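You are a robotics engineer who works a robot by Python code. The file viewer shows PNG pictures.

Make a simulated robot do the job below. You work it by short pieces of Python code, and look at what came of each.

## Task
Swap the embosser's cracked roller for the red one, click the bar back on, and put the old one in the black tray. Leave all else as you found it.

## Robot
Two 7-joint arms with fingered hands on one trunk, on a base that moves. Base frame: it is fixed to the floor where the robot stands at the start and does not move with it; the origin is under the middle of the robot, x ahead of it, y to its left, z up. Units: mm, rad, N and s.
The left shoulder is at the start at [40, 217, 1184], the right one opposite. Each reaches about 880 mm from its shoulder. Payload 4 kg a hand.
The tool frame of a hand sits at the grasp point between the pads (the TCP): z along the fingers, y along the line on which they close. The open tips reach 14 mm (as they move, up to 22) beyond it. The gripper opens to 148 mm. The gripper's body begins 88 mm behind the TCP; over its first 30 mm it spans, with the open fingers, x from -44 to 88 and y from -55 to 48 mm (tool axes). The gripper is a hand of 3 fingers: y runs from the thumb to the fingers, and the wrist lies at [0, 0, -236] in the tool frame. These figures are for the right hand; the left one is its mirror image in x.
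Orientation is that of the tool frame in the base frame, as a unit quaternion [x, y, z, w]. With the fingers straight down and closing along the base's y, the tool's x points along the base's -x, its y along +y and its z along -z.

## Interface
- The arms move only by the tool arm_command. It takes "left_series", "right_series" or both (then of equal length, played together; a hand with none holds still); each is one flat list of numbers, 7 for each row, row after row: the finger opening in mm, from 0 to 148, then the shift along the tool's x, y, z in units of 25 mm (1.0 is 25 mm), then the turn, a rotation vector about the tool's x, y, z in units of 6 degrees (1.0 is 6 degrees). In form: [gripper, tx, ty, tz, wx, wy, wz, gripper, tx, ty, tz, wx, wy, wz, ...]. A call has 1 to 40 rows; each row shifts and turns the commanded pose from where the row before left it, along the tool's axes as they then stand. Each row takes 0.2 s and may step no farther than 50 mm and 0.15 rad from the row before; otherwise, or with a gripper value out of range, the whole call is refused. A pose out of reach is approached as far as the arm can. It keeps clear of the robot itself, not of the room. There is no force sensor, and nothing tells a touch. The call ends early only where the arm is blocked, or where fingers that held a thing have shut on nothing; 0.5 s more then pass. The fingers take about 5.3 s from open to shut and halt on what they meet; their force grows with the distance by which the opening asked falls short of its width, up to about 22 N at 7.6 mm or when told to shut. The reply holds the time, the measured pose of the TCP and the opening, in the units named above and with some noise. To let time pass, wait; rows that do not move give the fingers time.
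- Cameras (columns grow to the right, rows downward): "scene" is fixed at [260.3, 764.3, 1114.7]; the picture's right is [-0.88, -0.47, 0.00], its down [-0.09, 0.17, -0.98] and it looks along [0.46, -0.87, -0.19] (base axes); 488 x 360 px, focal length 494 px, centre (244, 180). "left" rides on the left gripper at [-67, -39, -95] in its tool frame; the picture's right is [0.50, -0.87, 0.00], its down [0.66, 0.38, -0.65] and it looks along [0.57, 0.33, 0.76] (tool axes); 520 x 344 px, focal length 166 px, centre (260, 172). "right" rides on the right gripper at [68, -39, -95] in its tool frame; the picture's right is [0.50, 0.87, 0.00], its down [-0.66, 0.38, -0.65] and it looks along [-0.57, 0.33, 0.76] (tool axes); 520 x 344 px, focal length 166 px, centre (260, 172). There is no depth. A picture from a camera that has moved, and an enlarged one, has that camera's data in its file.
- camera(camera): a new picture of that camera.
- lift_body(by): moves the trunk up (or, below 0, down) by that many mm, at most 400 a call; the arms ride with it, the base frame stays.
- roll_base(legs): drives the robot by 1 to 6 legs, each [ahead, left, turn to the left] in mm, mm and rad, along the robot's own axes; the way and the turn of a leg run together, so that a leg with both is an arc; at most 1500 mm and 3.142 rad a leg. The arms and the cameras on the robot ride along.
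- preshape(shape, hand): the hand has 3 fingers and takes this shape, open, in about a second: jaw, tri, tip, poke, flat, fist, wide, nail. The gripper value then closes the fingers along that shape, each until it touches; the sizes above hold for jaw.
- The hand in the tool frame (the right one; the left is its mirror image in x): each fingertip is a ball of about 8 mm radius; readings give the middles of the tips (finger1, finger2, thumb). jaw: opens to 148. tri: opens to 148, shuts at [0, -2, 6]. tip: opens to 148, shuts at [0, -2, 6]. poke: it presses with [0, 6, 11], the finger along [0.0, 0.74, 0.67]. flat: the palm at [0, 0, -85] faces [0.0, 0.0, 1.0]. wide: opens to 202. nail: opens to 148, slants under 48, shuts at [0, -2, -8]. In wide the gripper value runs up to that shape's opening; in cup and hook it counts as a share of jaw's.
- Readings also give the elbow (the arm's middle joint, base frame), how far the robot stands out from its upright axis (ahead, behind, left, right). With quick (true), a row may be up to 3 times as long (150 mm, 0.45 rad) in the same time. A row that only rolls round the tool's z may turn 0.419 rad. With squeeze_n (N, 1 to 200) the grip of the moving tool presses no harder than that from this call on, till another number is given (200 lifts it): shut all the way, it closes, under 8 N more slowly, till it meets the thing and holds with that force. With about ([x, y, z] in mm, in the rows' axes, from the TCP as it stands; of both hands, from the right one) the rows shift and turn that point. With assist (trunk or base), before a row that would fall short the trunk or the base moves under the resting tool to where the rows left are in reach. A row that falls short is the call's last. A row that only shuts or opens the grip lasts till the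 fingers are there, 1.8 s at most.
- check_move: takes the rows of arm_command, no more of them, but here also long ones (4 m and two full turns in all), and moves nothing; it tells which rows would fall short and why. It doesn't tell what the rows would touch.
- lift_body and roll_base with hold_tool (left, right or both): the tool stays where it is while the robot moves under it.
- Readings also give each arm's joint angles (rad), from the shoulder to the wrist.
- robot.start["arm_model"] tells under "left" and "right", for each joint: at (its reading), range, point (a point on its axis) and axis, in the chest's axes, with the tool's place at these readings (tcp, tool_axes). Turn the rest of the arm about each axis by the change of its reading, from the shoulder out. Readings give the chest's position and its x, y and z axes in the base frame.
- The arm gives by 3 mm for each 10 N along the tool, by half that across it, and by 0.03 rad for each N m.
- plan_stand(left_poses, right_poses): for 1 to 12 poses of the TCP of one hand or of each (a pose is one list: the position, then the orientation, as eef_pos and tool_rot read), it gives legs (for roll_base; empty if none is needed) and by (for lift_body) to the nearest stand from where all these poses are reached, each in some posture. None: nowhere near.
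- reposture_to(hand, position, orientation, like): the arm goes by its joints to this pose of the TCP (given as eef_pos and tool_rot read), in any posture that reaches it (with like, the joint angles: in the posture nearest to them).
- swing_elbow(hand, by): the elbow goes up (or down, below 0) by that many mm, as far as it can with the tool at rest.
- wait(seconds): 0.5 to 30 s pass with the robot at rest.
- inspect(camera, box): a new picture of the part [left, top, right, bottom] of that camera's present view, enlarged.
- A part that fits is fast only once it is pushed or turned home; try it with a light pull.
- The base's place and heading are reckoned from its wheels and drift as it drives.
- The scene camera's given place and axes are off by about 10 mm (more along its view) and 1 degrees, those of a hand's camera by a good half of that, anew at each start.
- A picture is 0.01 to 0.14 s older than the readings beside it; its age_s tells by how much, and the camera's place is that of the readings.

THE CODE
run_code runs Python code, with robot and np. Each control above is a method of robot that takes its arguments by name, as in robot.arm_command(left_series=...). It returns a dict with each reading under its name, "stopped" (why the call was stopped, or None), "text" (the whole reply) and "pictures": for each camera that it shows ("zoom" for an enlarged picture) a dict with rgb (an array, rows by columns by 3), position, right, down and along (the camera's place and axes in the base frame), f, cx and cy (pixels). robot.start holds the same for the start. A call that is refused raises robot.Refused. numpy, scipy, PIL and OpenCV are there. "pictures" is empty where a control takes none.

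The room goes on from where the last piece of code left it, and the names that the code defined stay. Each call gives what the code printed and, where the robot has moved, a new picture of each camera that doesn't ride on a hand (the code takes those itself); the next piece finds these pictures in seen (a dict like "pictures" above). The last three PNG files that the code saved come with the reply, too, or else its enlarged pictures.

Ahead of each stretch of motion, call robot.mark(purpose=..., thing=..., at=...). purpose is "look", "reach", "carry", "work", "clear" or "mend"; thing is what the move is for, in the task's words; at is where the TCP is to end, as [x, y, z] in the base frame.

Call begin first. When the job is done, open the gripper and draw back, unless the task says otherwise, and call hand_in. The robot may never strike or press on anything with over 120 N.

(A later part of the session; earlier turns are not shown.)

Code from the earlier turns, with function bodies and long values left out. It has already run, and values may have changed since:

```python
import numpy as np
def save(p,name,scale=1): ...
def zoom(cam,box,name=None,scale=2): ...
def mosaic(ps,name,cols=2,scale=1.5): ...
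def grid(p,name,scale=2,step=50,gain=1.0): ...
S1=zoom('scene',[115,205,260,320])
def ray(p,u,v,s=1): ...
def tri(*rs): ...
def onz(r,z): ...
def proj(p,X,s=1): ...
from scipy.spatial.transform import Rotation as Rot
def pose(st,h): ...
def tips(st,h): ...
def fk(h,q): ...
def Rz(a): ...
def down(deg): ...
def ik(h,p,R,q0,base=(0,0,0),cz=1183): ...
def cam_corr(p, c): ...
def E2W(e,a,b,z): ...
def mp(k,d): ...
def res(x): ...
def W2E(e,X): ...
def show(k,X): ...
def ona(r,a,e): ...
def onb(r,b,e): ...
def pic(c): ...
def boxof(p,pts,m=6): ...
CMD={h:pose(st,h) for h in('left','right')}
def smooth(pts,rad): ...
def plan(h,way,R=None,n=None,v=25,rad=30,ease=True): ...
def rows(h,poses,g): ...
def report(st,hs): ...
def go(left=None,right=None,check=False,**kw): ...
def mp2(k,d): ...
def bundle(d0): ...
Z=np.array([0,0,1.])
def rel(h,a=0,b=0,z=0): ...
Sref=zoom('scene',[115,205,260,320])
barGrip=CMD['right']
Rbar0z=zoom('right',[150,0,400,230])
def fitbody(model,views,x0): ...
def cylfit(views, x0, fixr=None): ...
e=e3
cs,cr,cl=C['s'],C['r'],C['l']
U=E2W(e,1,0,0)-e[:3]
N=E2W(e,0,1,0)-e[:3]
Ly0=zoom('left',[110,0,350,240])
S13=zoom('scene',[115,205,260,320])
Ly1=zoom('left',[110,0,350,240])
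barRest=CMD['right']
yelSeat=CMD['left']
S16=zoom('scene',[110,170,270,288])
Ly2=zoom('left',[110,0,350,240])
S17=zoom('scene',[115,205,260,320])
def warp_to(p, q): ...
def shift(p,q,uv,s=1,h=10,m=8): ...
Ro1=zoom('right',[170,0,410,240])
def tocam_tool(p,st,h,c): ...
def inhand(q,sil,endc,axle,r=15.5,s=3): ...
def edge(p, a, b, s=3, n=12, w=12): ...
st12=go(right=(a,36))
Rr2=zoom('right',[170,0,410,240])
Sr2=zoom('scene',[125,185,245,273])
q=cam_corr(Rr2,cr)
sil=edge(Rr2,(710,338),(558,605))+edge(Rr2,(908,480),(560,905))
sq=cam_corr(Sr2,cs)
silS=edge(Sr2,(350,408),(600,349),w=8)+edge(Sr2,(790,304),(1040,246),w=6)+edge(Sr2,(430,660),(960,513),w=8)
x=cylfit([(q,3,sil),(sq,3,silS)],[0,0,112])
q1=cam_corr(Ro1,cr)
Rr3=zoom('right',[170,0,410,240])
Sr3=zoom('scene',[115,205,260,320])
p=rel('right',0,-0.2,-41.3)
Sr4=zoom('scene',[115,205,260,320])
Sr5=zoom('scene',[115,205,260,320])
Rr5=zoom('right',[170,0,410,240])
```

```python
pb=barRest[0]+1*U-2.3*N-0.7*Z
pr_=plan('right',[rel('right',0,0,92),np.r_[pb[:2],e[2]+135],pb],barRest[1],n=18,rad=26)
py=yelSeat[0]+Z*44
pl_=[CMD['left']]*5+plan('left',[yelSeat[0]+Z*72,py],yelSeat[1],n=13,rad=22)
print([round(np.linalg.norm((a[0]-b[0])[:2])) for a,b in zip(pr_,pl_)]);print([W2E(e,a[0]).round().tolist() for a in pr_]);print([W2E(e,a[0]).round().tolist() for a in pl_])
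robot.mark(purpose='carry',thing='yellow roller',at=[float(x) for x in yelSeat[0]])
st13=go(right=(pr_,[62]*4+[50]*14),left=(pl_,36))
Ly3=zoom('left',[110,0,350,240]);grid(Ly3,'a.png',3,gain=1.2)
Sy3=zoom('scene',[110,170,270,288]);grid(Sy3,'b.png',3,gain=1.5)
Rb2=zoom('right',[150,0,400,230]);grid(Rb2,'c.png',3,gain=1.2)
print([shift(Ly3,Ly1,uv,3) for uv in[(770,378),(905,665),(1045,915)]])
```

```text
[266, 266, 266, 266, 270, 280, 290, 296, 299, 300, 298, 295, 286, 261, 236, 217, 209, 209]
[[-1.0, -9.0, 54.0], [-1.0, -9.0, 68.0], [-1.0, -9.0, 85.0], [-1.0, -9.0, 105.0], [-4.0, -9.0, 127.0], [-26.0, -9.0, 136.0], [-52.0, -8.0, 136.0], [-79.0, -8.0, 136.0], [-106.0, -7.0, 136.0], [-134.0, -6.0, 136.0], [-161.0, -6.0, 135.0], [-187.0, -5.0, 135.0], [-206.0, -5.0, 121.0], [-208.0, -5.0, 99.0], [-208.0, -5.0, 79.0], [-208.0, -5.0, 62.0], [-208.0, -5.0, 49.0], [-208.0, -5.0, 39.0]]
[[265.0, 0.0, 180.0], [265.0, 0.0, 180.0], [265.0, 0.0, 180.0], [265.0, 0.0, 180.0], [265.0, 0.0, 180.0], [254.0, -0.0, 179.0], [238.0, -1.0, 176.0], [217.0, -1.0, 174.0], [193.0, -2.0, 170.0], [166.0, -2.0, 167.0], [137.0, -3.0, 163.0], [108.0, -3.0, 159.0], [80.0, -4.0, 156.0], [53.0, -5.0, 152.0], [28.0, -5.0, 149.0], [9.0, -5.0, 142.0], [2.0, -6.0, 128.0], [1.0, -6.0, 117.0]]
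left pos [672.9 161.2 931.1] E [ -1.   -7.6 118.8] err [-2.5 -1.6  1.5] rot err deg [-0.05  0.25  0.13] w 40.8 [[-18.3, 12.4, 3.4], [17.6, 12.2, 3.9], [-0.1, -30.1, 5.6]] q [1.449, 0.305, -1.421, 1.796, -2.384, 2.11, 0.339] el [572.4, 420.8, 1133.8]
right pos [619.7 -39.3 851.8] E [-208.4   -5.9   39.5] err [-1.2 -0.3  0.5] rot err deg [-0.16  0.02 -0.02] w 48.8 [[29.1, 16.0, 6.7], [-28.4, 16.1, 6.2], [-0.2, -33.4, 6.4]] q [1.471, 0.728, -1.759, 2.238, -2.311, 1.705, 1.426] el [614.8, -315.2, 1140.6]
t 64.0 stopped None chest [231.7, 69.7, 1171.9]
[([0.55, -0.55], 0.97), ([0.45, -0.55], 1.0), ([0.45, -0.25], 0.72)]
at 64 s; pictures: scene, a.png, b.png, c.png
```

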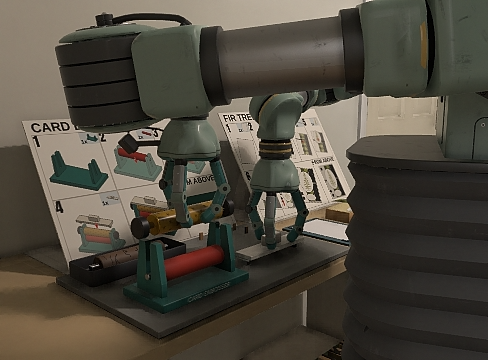

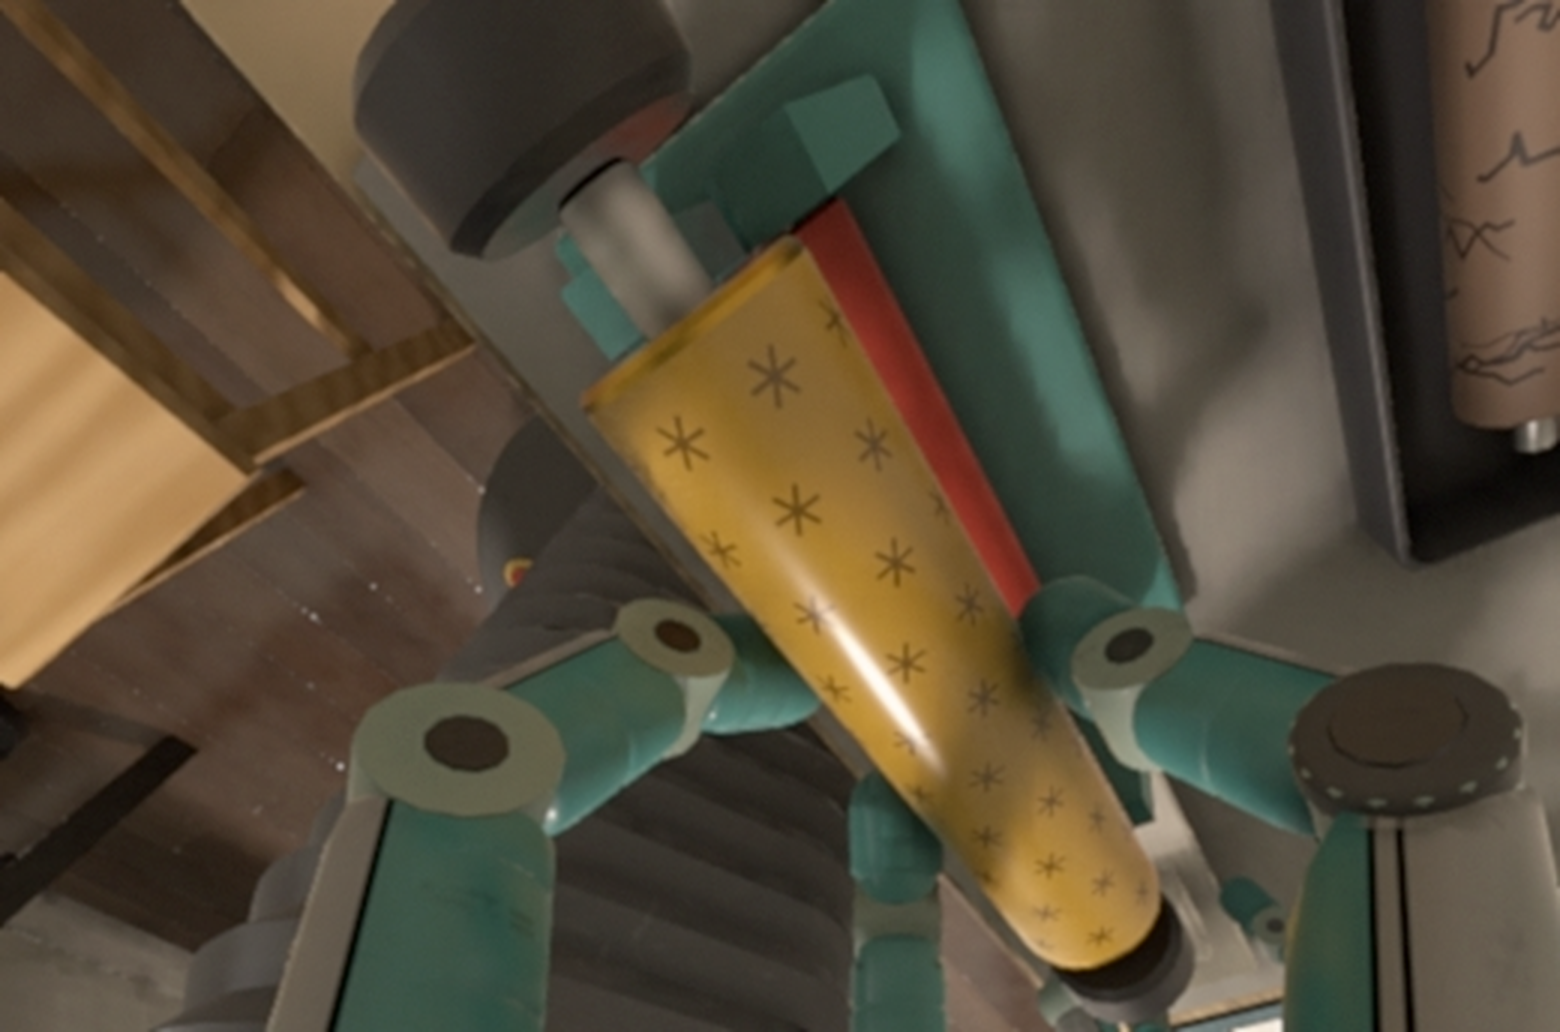

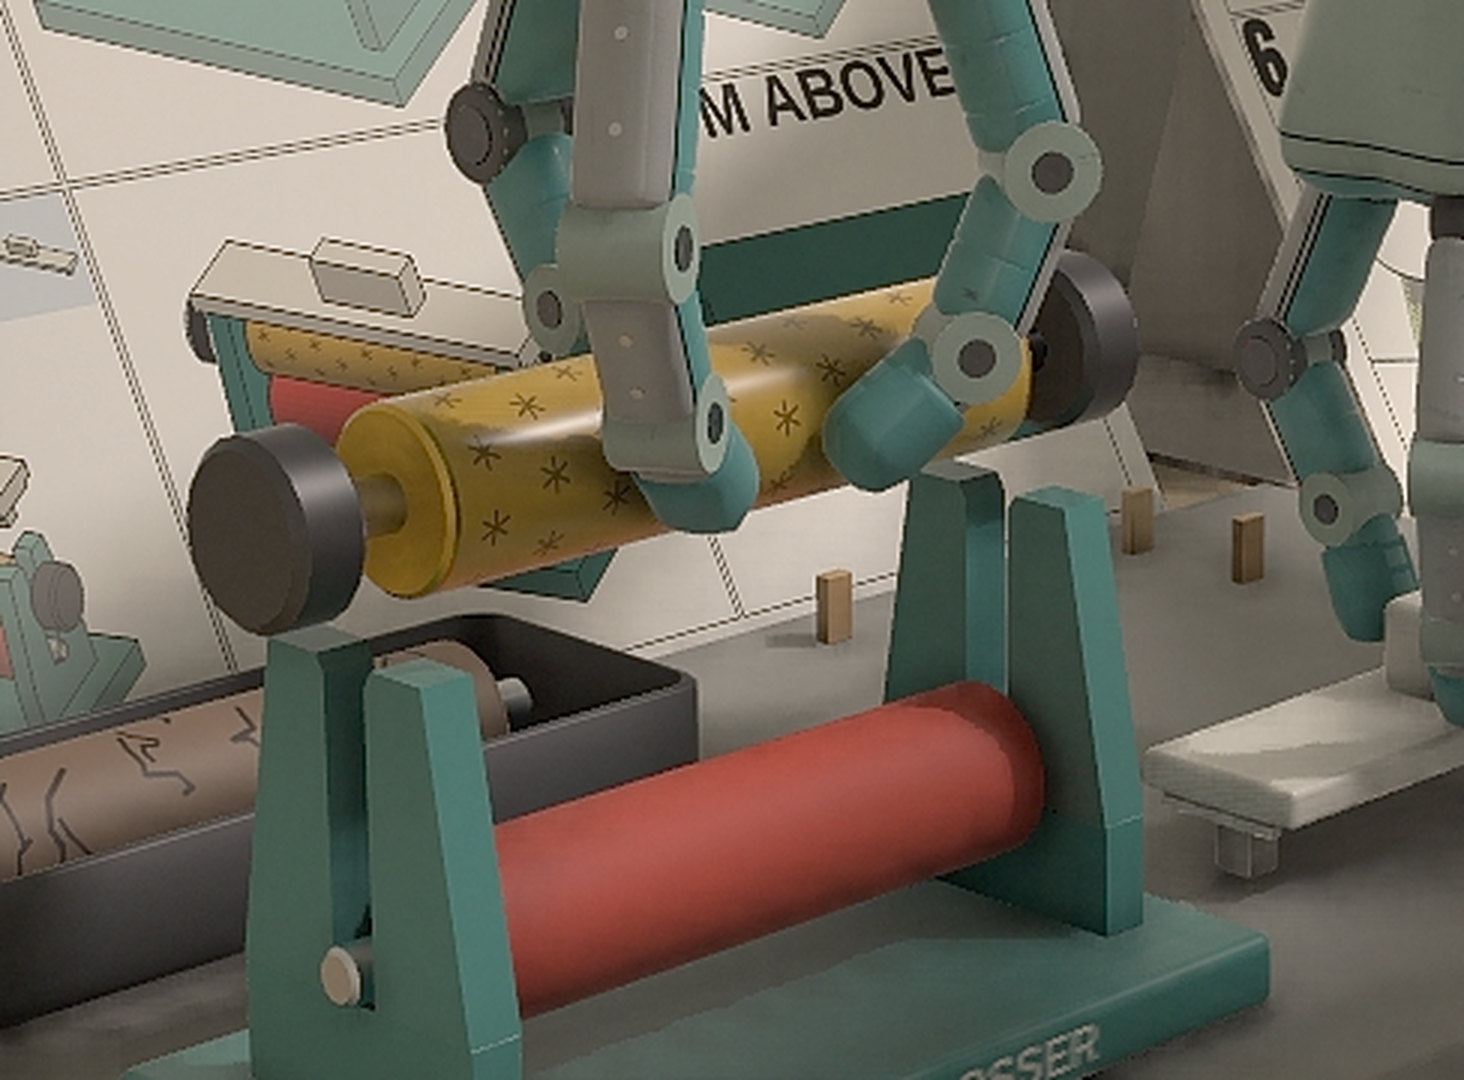

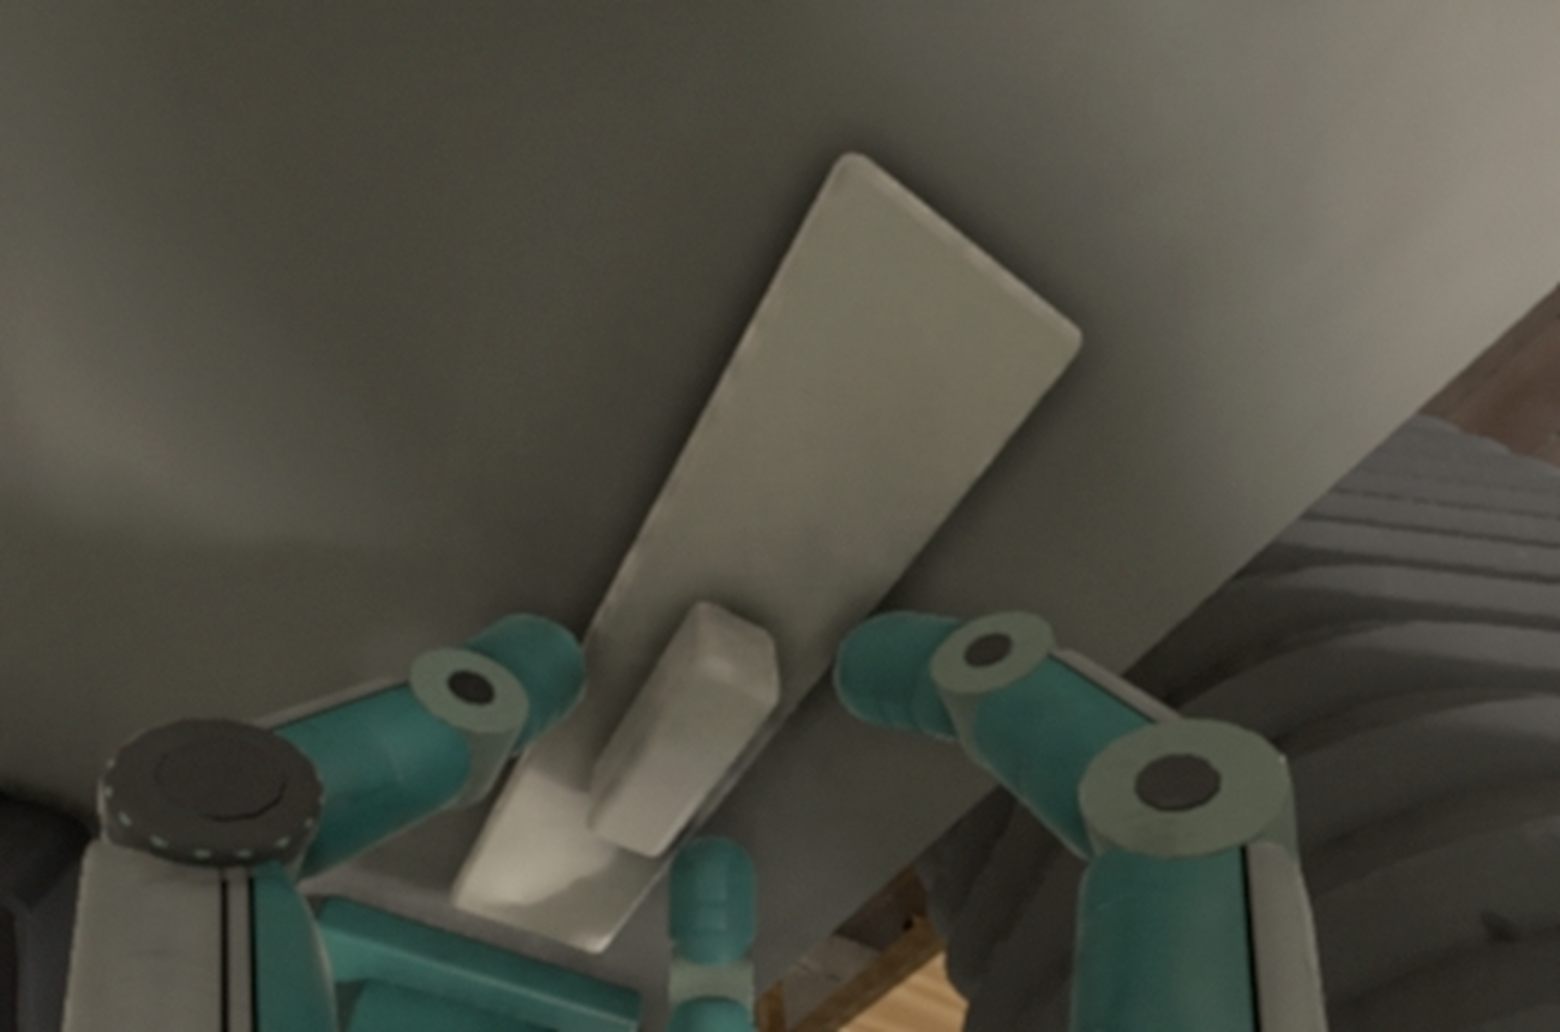

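```python
def relpt(p,c,uv,dz,s=3):
    q=cam_corr(p,c);o,dd=ray(q,*uv,s);X=dd*dz/-dd[2];return np.array([X@U,X@N])
def relup(p,c,Bo,Fo,Bi):
    k=40/np.linalg.norm(relpt(p,c,Bo,1)-relpt(p,c,Fo,1))
    print('depth',round(k,1),'outer mid',(relpt(p,c,Bo,k)+relpt(p,c,Fo,k))/2,'inner',relpt(p,c,Bi,k))
relup(Ly0,cl,(703,98),(387,375),(473,465));relup(Ly1,cl,(708,92),(392,368),(478,458));relup(Ly2,cl,(799,110),(587,281),(843,192));relup(Ly3,cl,(784,108),(561,291),(831,197))
show('knob seat',ona(ray(cam_corr(S13,cs),181,333,2),93,e));show('knob up',ona(ray(cam_corr(S16,cs),238,470,3),93,e));show('knob now',ona(ray(cam_corr(Sy3,cs),242,535,3),93,e))
```

```text
depth 75.8 outer mid [  8.879 -33.493] inner [ -1.198 -53.612]
depth 76.6 outer mid [  9.142 -33.002] inner [ -0.883 -53.064]
depth 129.7 outer mid [  7.884 -32.619] inner [ -2.565 -12.297]
depth 121.2 outer mid [  8.206 -32.936] inner [ -2.29  -12.825]
knob seat [705.8 249.6 883.4] [93.   0.7 71.1]
knob up [708.1 249.  937.5] [ 93.    3.1 125.3]
knob now [707.7 249.1 927.2] [ 93.    2.7 114.9]
at 64 s; pictures: none, as the robot has not moved
```

```python
p=rel('left',-0.7,0,-44.3)
robot.mark(purpose='carry',thing='yellow roller',at=[float(x) for x in p])
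pl_=plan('left',[rel('left',-0.8,0,-1.5),p],n=9,rad=1)
st=go(left=(pl_,36),right=([CMD['right']]*9,[46,42,38,35,32,29,25,20,14]))
Ly4=zoom('left',[110,0,350,240]);grid(Ly4,'a.png',3,gain=1.2)
Sy4=zoom('scene',[115,205,260,320]);grid(Sy4,'b.png',2,gain=1.5)
Rb3=zoom('right',[150,0,400,230]);grid(Rb3,'c.png',3,gain=1.2)
print([shift(Sy4,Sref,uv,3) for uv in[(1305,640),(513,955),(1160,620)]],shift(Sy4,Sref,(290,590),3),[shift(Ly4,Ly1,uv,3) for uv in[(770,378),(905,665),(1045,915)]])
```

```text
left pos [672.8 161.1 886.3] E [-1.1 -7.7 74. ] err [-2.5 -1.   1. ] rot err deg [-0.05  0.25  0.13] w 39.8 [[-16.9, 12.9, 2.9], [16.6, 13.0, 4.2], [-0.1, -30.1, 5.6]] q [1.37, 0.305, -1.459, 1.784, -2.433, 2.04, 0.361] el [570.0, 421.1, 1105.0]
right pos [619.9 -39.4 851.9] E [-208.5   -5.7   39.6] err [-1.  -0.4  0.6] rot err deg [-0.16  0.02 -0.02] w 25.8 [[9.3, 7.6, 1.7], [-8.3, 7.9, 2.4], [0.1, -19.3, 4.1]] q [1.471, 0.728, -1.759, 2.238, -2.311, 1.705, 1.424] el [614.8, -315.2, 1140.6]
t 66.4 stopped None chest [231.6, 69.5, 1171.9]
[([-1.05, -0.25], 0.97), ([-1.15, -0.55], 0.97), ([-1.05, -0.15], 0.98)] ([-0.85, -0.85], 0.95) [([-0.35, -0.65], 0.99), ([-0.55, -0.65], 1.0), ([-0.55, -0.55], 0.99)]
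at 66 s; pictures: scene, a.png, b.png, c.png
```

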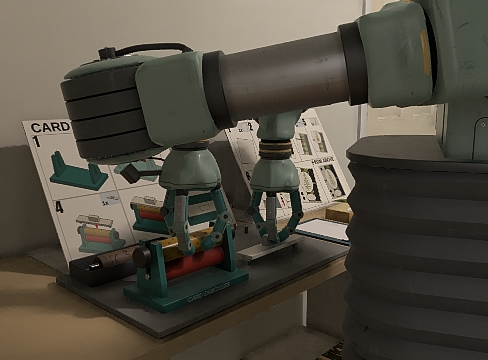

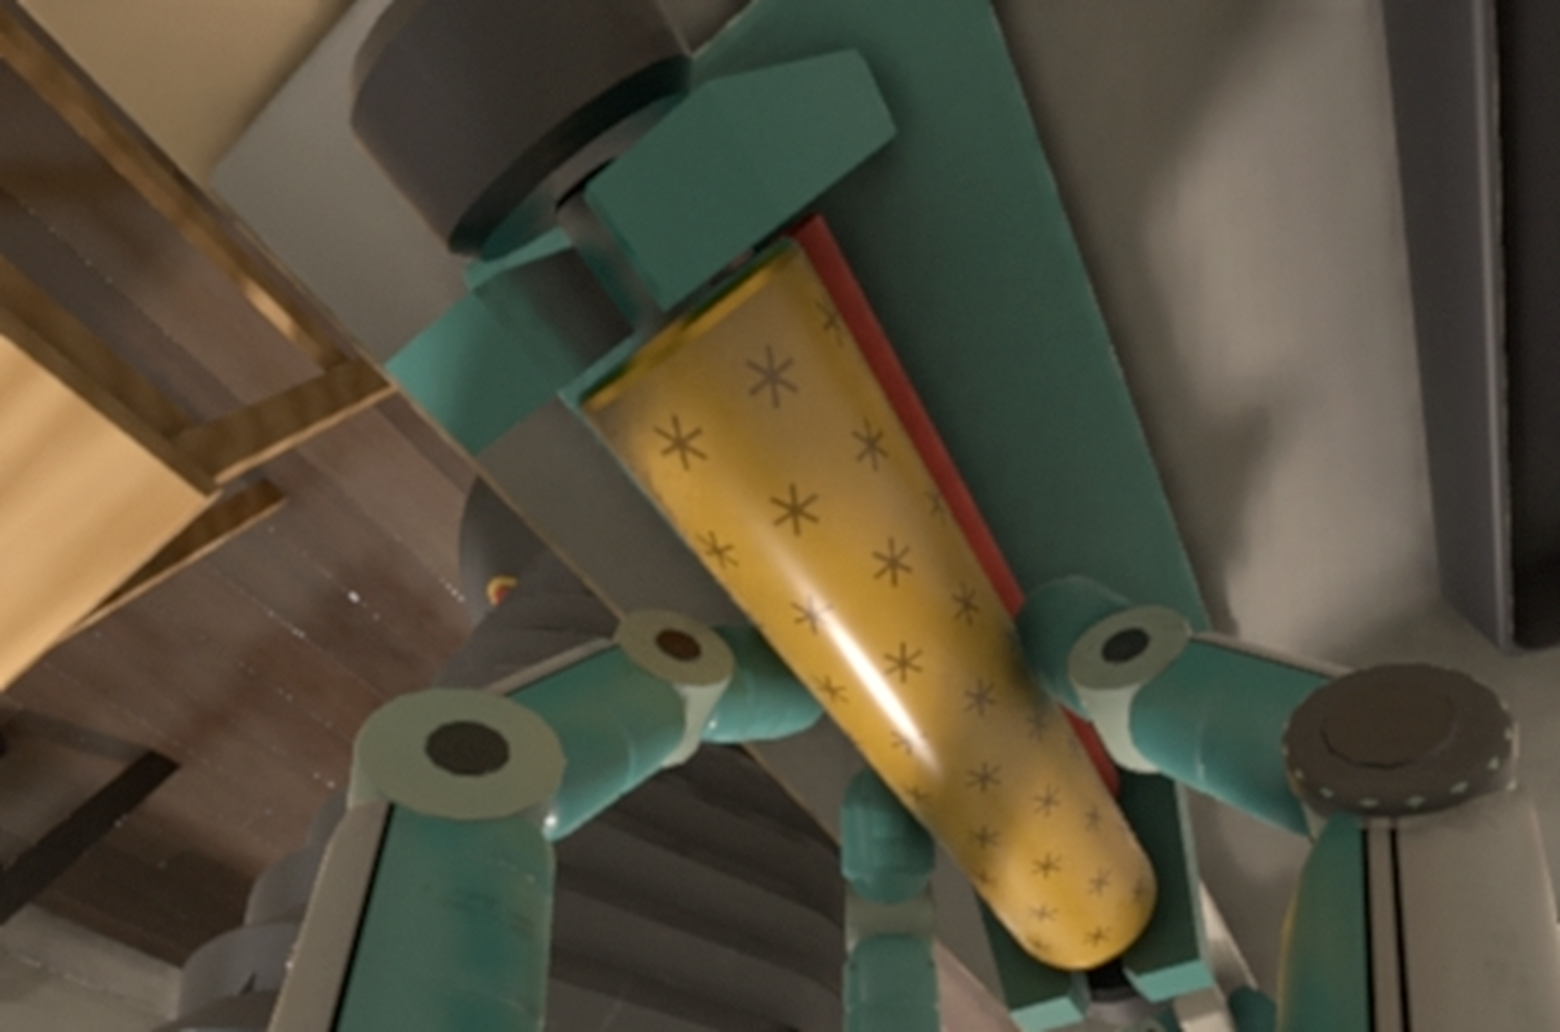

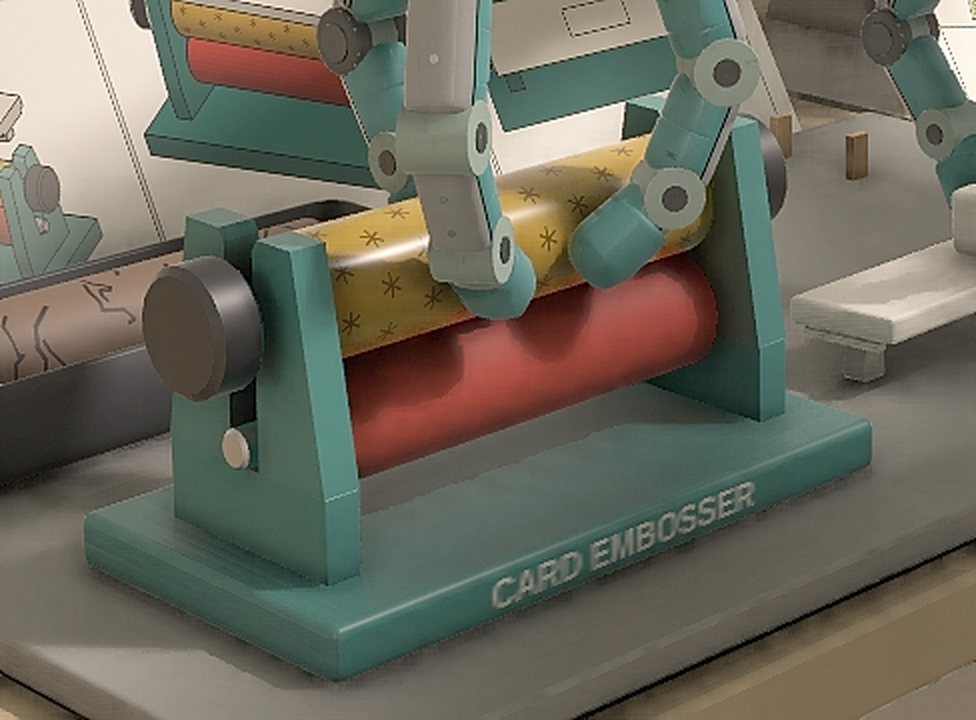

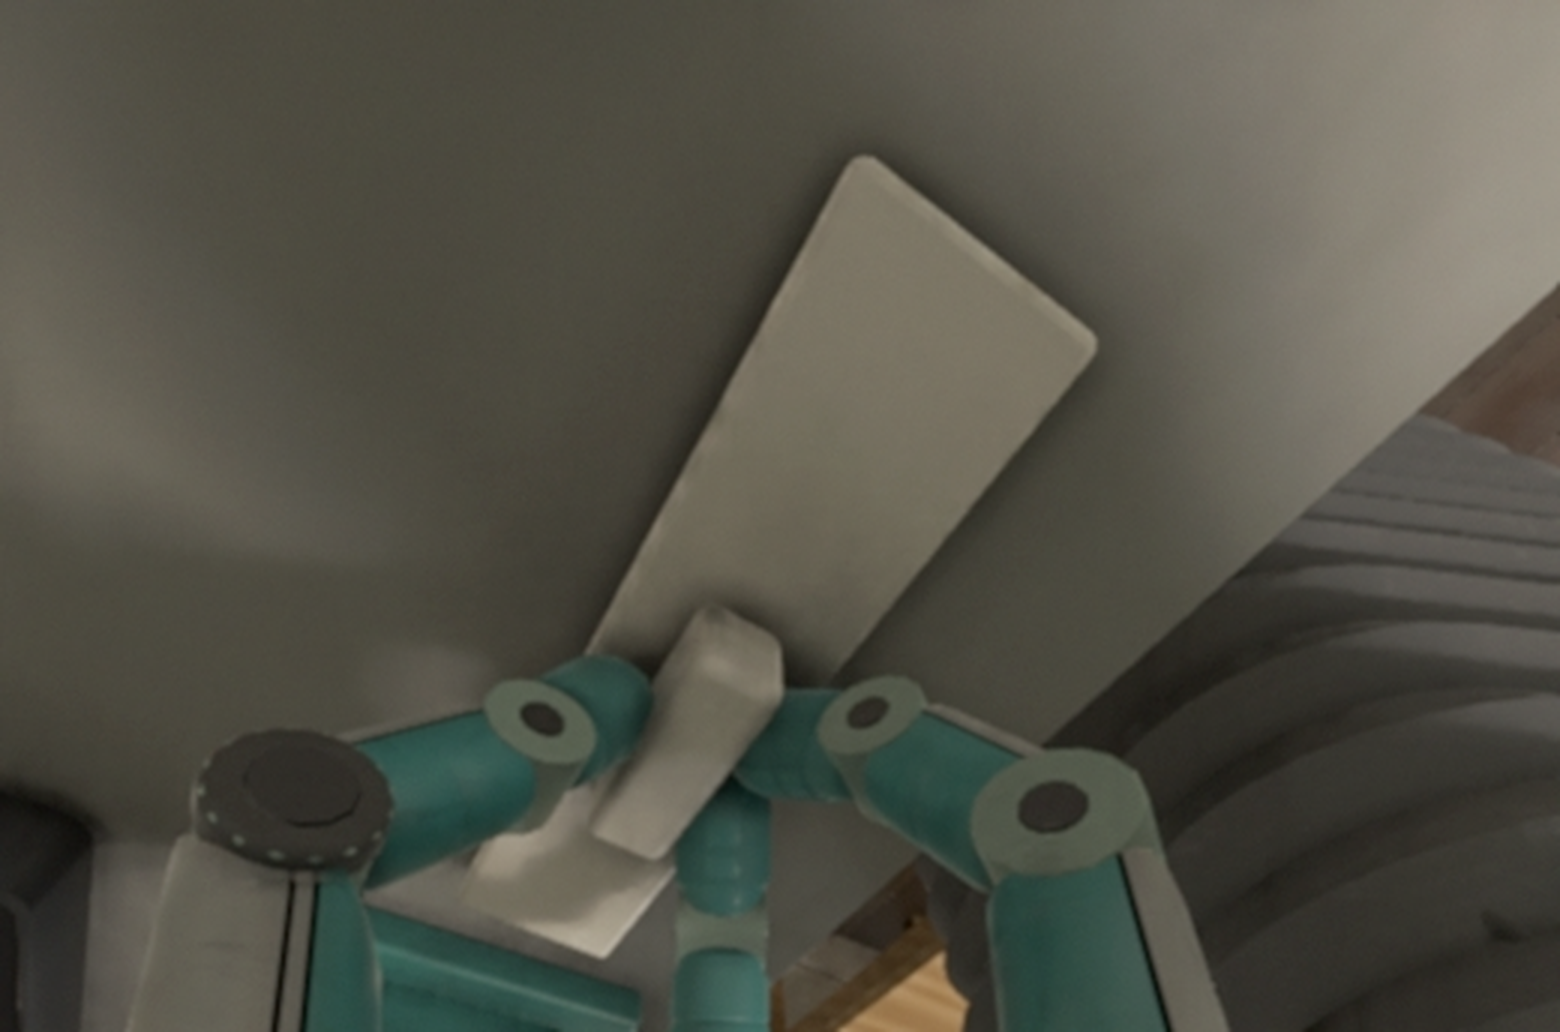

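```python
ppark=E2W(e,250,0,175)
robot.mark(purpose='clear',thing='yellow roller',at=[float(x) for x in CMD['left'][0]])
st=go(left=([CMD['left']],[64]),right=([CMD['right']],[14]),squeeze_n=200)
pb2=barGrip[0]+Z*22+N*0.3
pl_=plan('left',[rel('left',0,0,70),ppark],n=13,rad=25);pl_+=[pl_[-1]]*5
pr_=[CMD['right']]+plan('right',[rel('right',0,0,122),barGrip[0]+Z*48,pb2],barGrip[1],n=17,rad=20)
print([round(np.linalg.norm((a[0]-b[0])[:2])) for a,b in zip(pr_,pl_)]);print([W2E(e,a[0]).round().tolist() for a in pr_]);print([W2E(e,a[0]).round().tolist() for a in pl_])
robot.mark(purpose='carry',thing='bar',at=[float(x) for x in barGrip[0]])
st14=go(right=(pr_,14),left=(pl_,[64]*4+[70]*14))
Rb4=zoom('right',[150,0,400,230]);grid(Rb4,'a.png',3,gain=1.2)
Sb4=zoom('scene',[125,185,245,273]);grid(Sb4,'b.png',3,gain=1.5)
Lb4=zoom('left',boxof(cam_corr(pic('left'),cl),[E2W(e,80,b,z) for b in(-30,30) for z in(60,135)]+[E2W(e,-80,b,122) for b in(-20,20)],3));grid(Lb4,'c.png',3,gain=1.4)
```

```text
left pos [672.7 161.  886. ] E [-1.2 -7.8 73.7] err [-2.6 -1.1  0.7] rot err deg [-0.07  0.09  0.13] w 62.8 [[-33.7, 20.0, 4.5], [33.6, 20.1, 5.9], [0.3, -39.9, 5.6]] q [1.37, 0.305, -1.459, 1.785, -2.433, 2.039, 0.363] el [570.0, 421.1, 1105.0]
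right pos [619.9 -39.5 851.9] E [-208.6   -5.7   39.6] err [-1.  -0.5  0.6] rot err deg [-0.07  0.09 -0.02] w 23.2 [[6.0, 7.5, 1.3], [-5.6, 8.1, 1.0], [0.0, -18.2, 4.4]] q [1.471, 0.728, -1.759, 2.236, -2.311, 1.705, 1.424] el [614.8, -315.2, 1140.6]
t 67.9 stopped None chest [231.4, 69.4, 1171.9]
[208, 208, 209, 226, 255, 287, 318, 332, 336, 336, 332, 324, 312, 290, 270, 254, 249, 249]
[[-208.0, -5.0, 39.0], [-208.0, -5.0, 48.0], [-208.0, -5.0, 62.0], [-208.0, -5.0, 79.0], [-208.0, -5.0, 98.0], [-208.0, -5.0, 121.0], [-208.0, -5.0, 145.0], [-191.0, -5.0, 161.0], [-165.0, -5.0, 162.0], [-138.0, -5.0, 162.0], [-112.0, -5.0, 162.0], [-86.0, -6.0, 163.0], [-62.0, -6.0, 163.0], [-40.0, -6.0, 163.0], [-20.0, -6.0, 163.0], [-4.0, -6.0, 159.0], [1.0, -6.0, 147.0], [1.0, -6.0, 138.0]]
[[0.0, -6.0, 85.0], [0.0, -6.0, 103.0], [1.0, -6.0, 126.0], [18.0, -5.0, 145.0], [48.0, -5.0, 149.0], [79.0, -4.0, 153.0], [110.0, -3.0, 157.0], [141.0, -2.0, 161.0], [171.0, -2.0, 165.0], [198.0, -1.0, 168.0], [220.0, -1.0, 171.0], [238.0, -0.0, 173.0], [250.0, 0.0, 175.0], [250.0, 0.0, 175.0], [250.0, 0.0, 175.0], [250.0, 0.0, 175.0], [250.0, 0.0, 175.0], [250.0, 0.0, 175.0]]
left pos [744.6 399.2 987.2] E [247.5  -1.4 174.9] err [-2.  -2.  -0.1] rot err deg [-0.07  0.09  0.13] w 70.7 [[-37.3, 20.5, 4.0], [36.8, 21.5, 6.5], [-0.1, -42.1, 5.7]] q [1.62, 0.688, -1.503, 1.478, -2.236, 2.056, -0.314] el [500.5, 540.0, 1198.1]
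right pos [674.7 162.1 949.2] E [  0.4  -6.1 136.9] err [-0.5 -1.  -0.8] rot err deg [-0.09 -0.07 -0.02] w 21.6 [[6.2, 7.8, 1.3], [-5.7, 7.1, 2.6], [-0.3, -18.6, 5.3]] q [1.639, 0.173, -1.639, 1.686, -2.093, 1.826, 1.346] el [661.7, -116.3, 1204.7]
t 73.0 stopped None chest [233.0, 72.2, 1181.2]
at 73 s; pictures: scene, a.png, b.png, c.png
```

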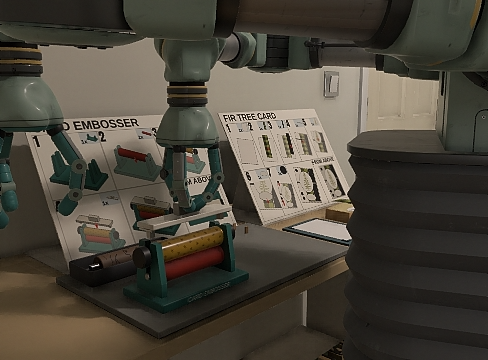

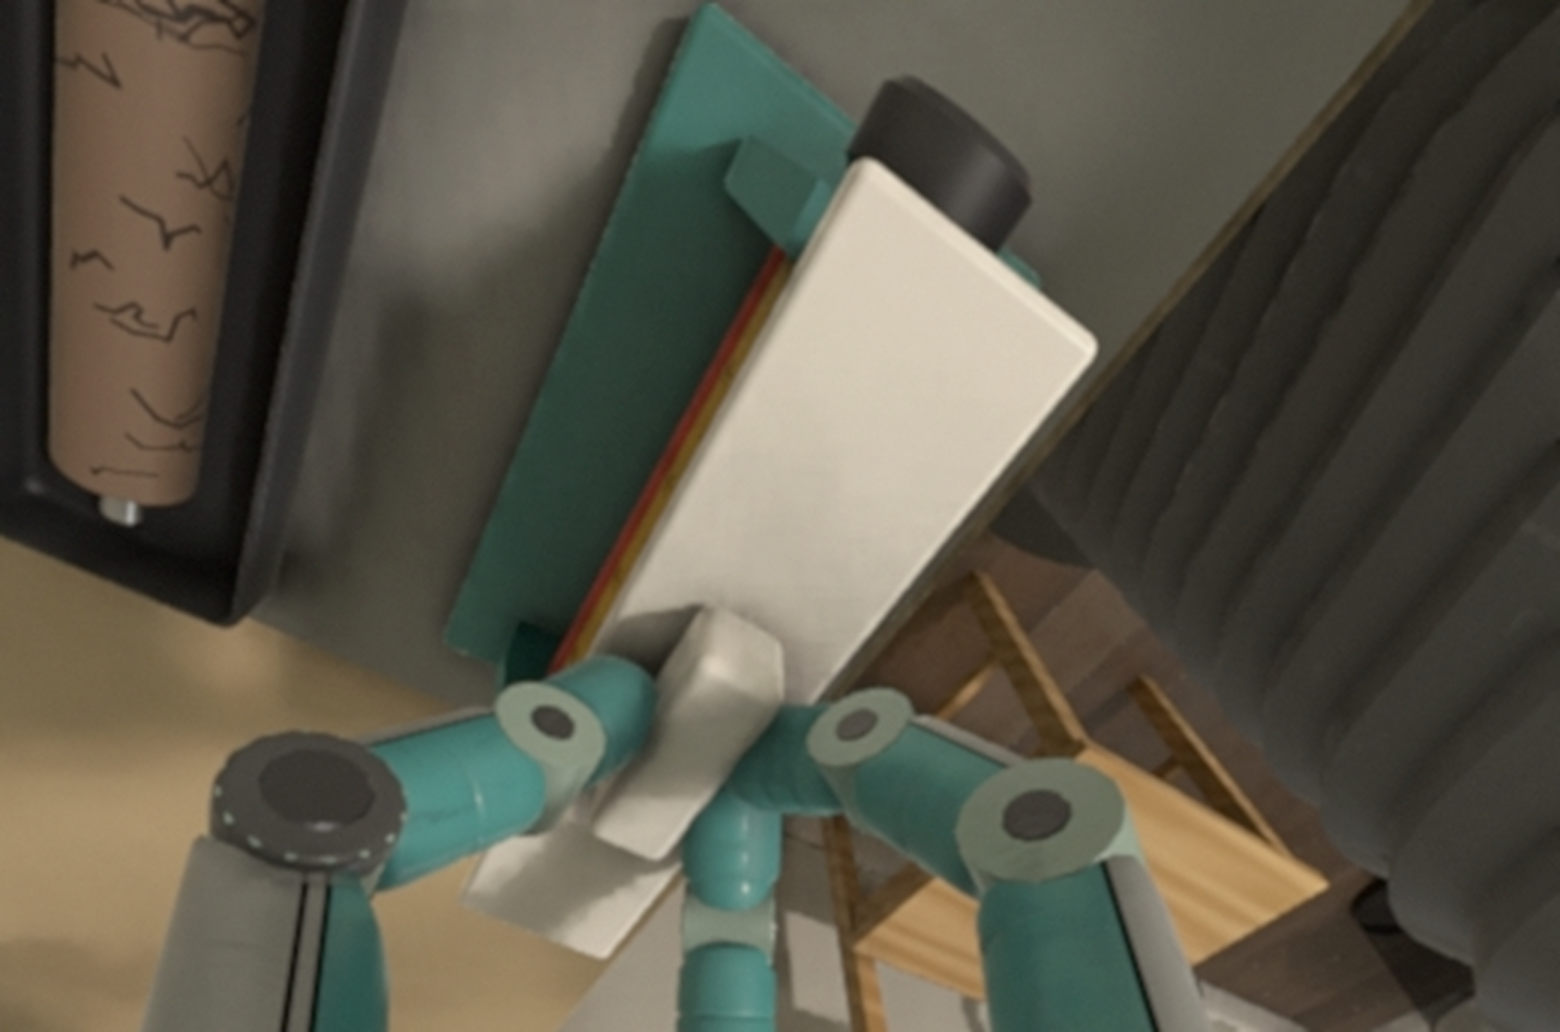

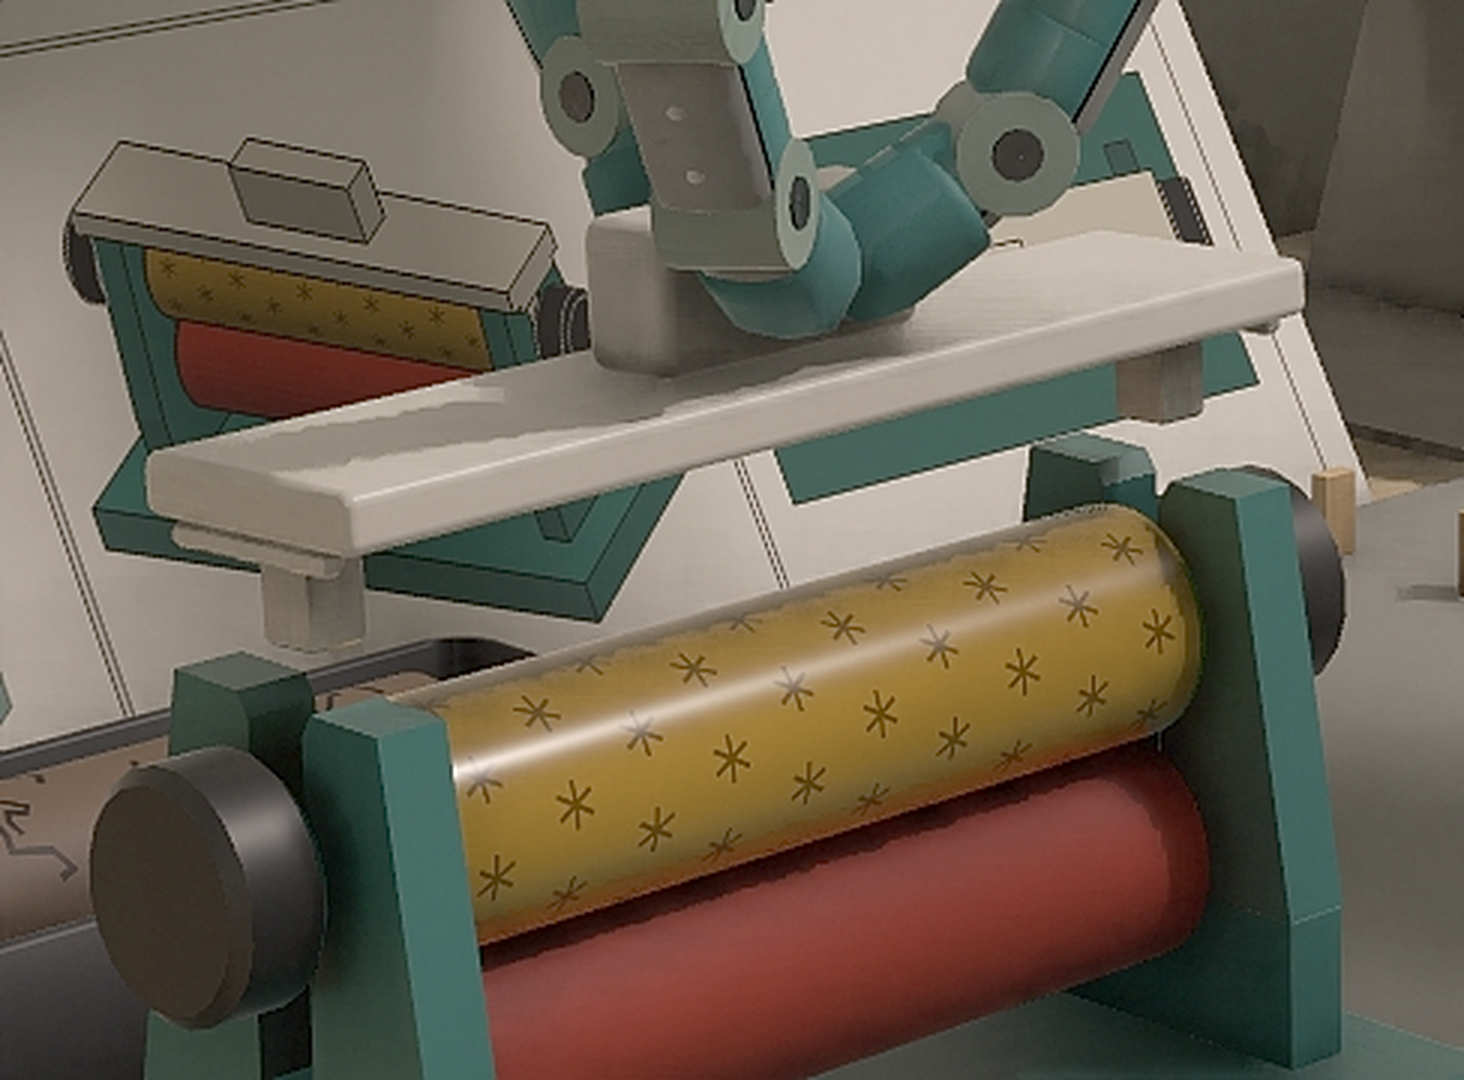

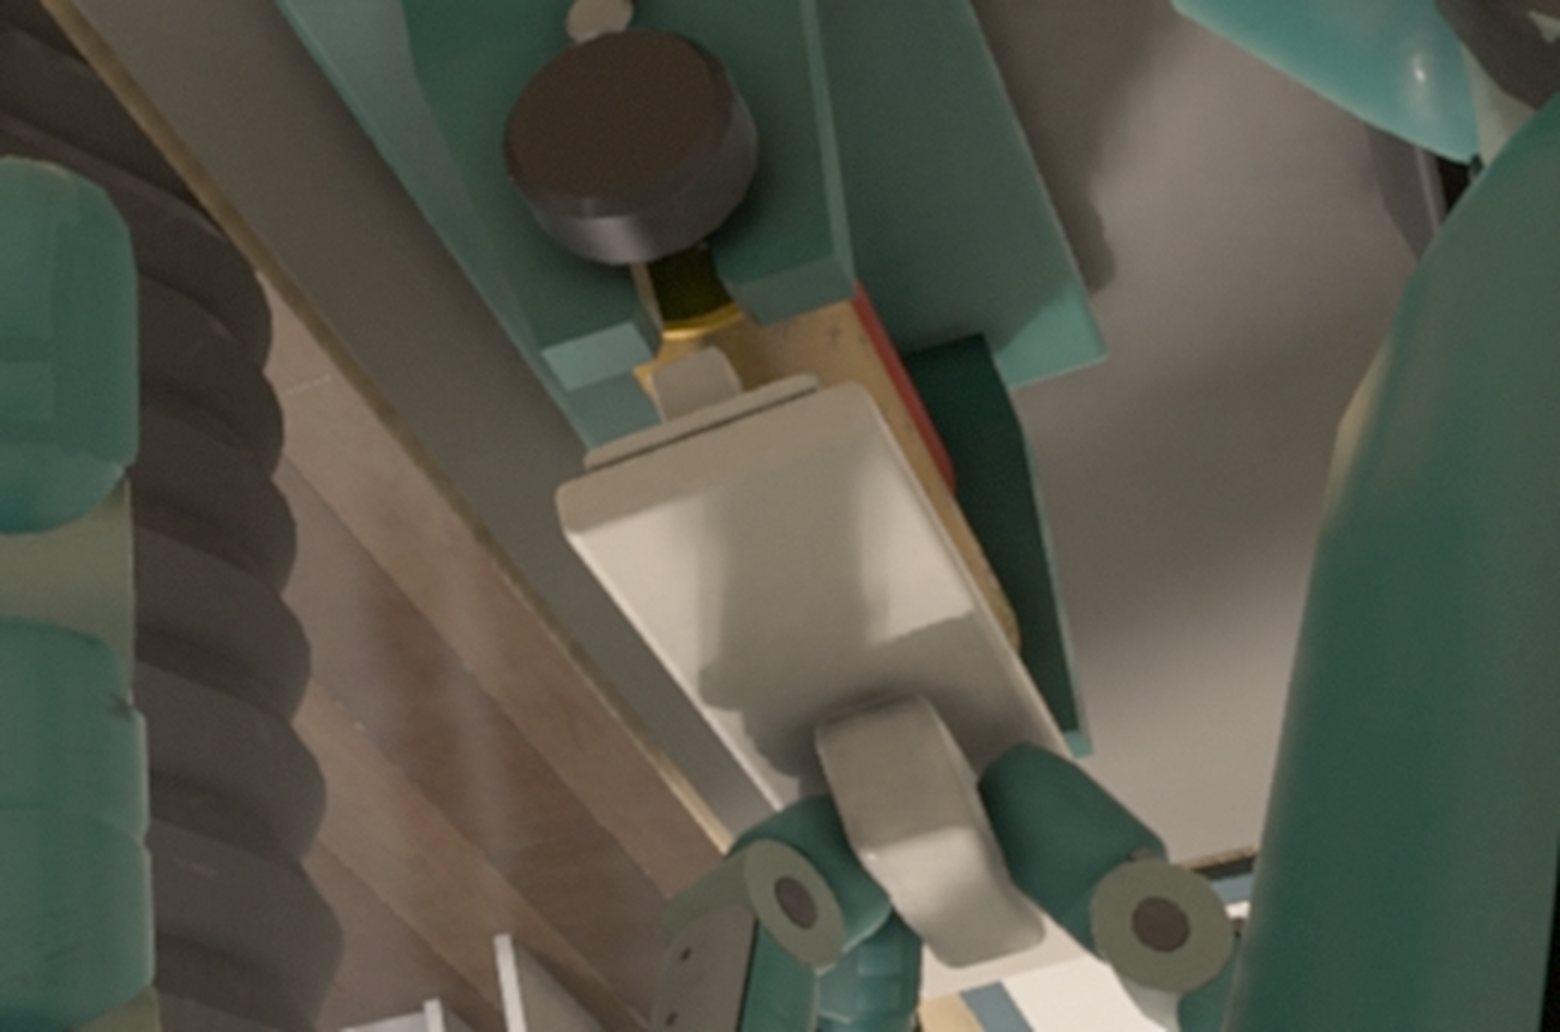

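```python
lq=cam_corr(Lb4,cl);sq=cam_corr(Sb4,cs)
for k,(a,b) in dict(upF=((541,349),(380,738)),upB=((834,255),(175,669)),tF=((650,370),(309,657)),tB=((718,346),(266,643)),barF=((565,534),(352,500)),barB=((878,417),(145,453))).items():
    X,er=tri(ray(lq,*a,3),ray(sq,*b,3));show(k,X)
for k,uv in dict(tB=(1117,410),tF=(1162,424)).items(): show('R'+k,ona(ray(sq,*uv,3),-67,e))
for k,uv in dict(F=(1305,262),B=(1102,229)).items(): show('barR'+k,ona(ray(sq,*uv,3),-80,e))
for k,uv in dict(F=(1152,137),B=(997,97)).items(): show('orig barR'+k,ona(ray(cam_corr(S1,cs),*uv,3),-80,e))
print([shift(Rb4,Rbar0z,uv,3) for uv in[(872,175),(1085,345),(715,680),(600,940)]])
```

```text
upF [682.4 238.  902.9] [ 75.6 -18.8  90.7]
upB [721.1 227.6 903.1] [75.8 21.3 90.8]
tF [695.2 234.1 910.4] [75.2 -5.4 98.1]
tB [703.9 231.3 909.9] [74.8  3.7 97.7]
barF [682.2 242.  932.7] [ 79.4 -20.  120.5]
barB [720.9 232.2 930.7] [ 80.2  19.9 118.4]
RtB [667.1  94.3 910.9] [-67.    4.4  98.7]
RtF [658.6  96.7 910.5] [-67.   -4.3  98.3]
barRF [641.2  88.  933.1] [-80.  -18.8 120.8]
barRB [679.1  77.6 931.5] [-80.   20.5 119.3]
orig barRF [640.8  88.1 910.5] [-80.  -19.2  98.2]
orig barRB [678.6  77.7 911. ] [-80.   19.9  98.7]
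[([-1.35, 0.55], 0.99), ([-0.45, -0.25], 1.0), ([-1.45, -1.75], 0.99), ([1.35, -0.85], 0.95)]
at 73 s; pictures: none, as the robot has not moved
```

```python
w=np.cross(N,Z)*np.radians(2.7)+np.cross(U,N)*np.radians(0.45);dR=Rot.from_rotvec(w).as_matrix()
piv=E2W(e,0,0.4,119.7);p0,R0_=CMD['right']
p1=piv+dR@(p0-piv)+0.5*N-0.2*U;Rlev=dR@R0_
ps=[(p1-1.5*Z,Rlev)]+[(p1-k*Z,Rlev) for k in(4.5,8,11.5,14.5,17)]
robot.mark(purpose='carry',thing='bar',at=[float(x) for x in p1-21.3*Z])
st=go(right=(ps,14))
Sb5=zoom('scene',[125,185,245,273]);grid(Sb5,'a.png',3,gain=1.5)
Lb5=zoom('left',boxof(cam_corr(pic('left'),cl),[E2W(e,80,b,z) for b in(-30,30) for z in(60,125)],4));grid(Lb5,'b.png',2,gain=1.4)
Rb5=zoom('right',[150,0,400,230])
print([shift(Rb5,Rb4,uv,3) for uv in[(872,175),(1085,345),(715,680),(600,940)]])
```

```text
right pos [674.7 162.3 932.7] E [  0.6  -6.2 120.4] err [-0.1 -0.8  0. ] rot err deg [-0.15 -0.22  0.02] w 21.9 [[5.9, 7.1, 2.2], [-5.7, 7.1, 2.6], [-0.3, -18.6, 5.3]] q [1.621, 0.162, -1.669, 1.717, -2.152, 1.806, 1.408] el [662.8, -114.9, 1199.6]
t 74.7 stopped None chest [232.9, 72.4, 1181.2]
[([-0.55, -0.35], 0.98), ([-0.35, -0.45], 1.0), ([-0.35, 1.35], 0.98), ([0.45, 0.45], 0.92)]
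at 75 s; pictures: scene, a.png, b.png
```

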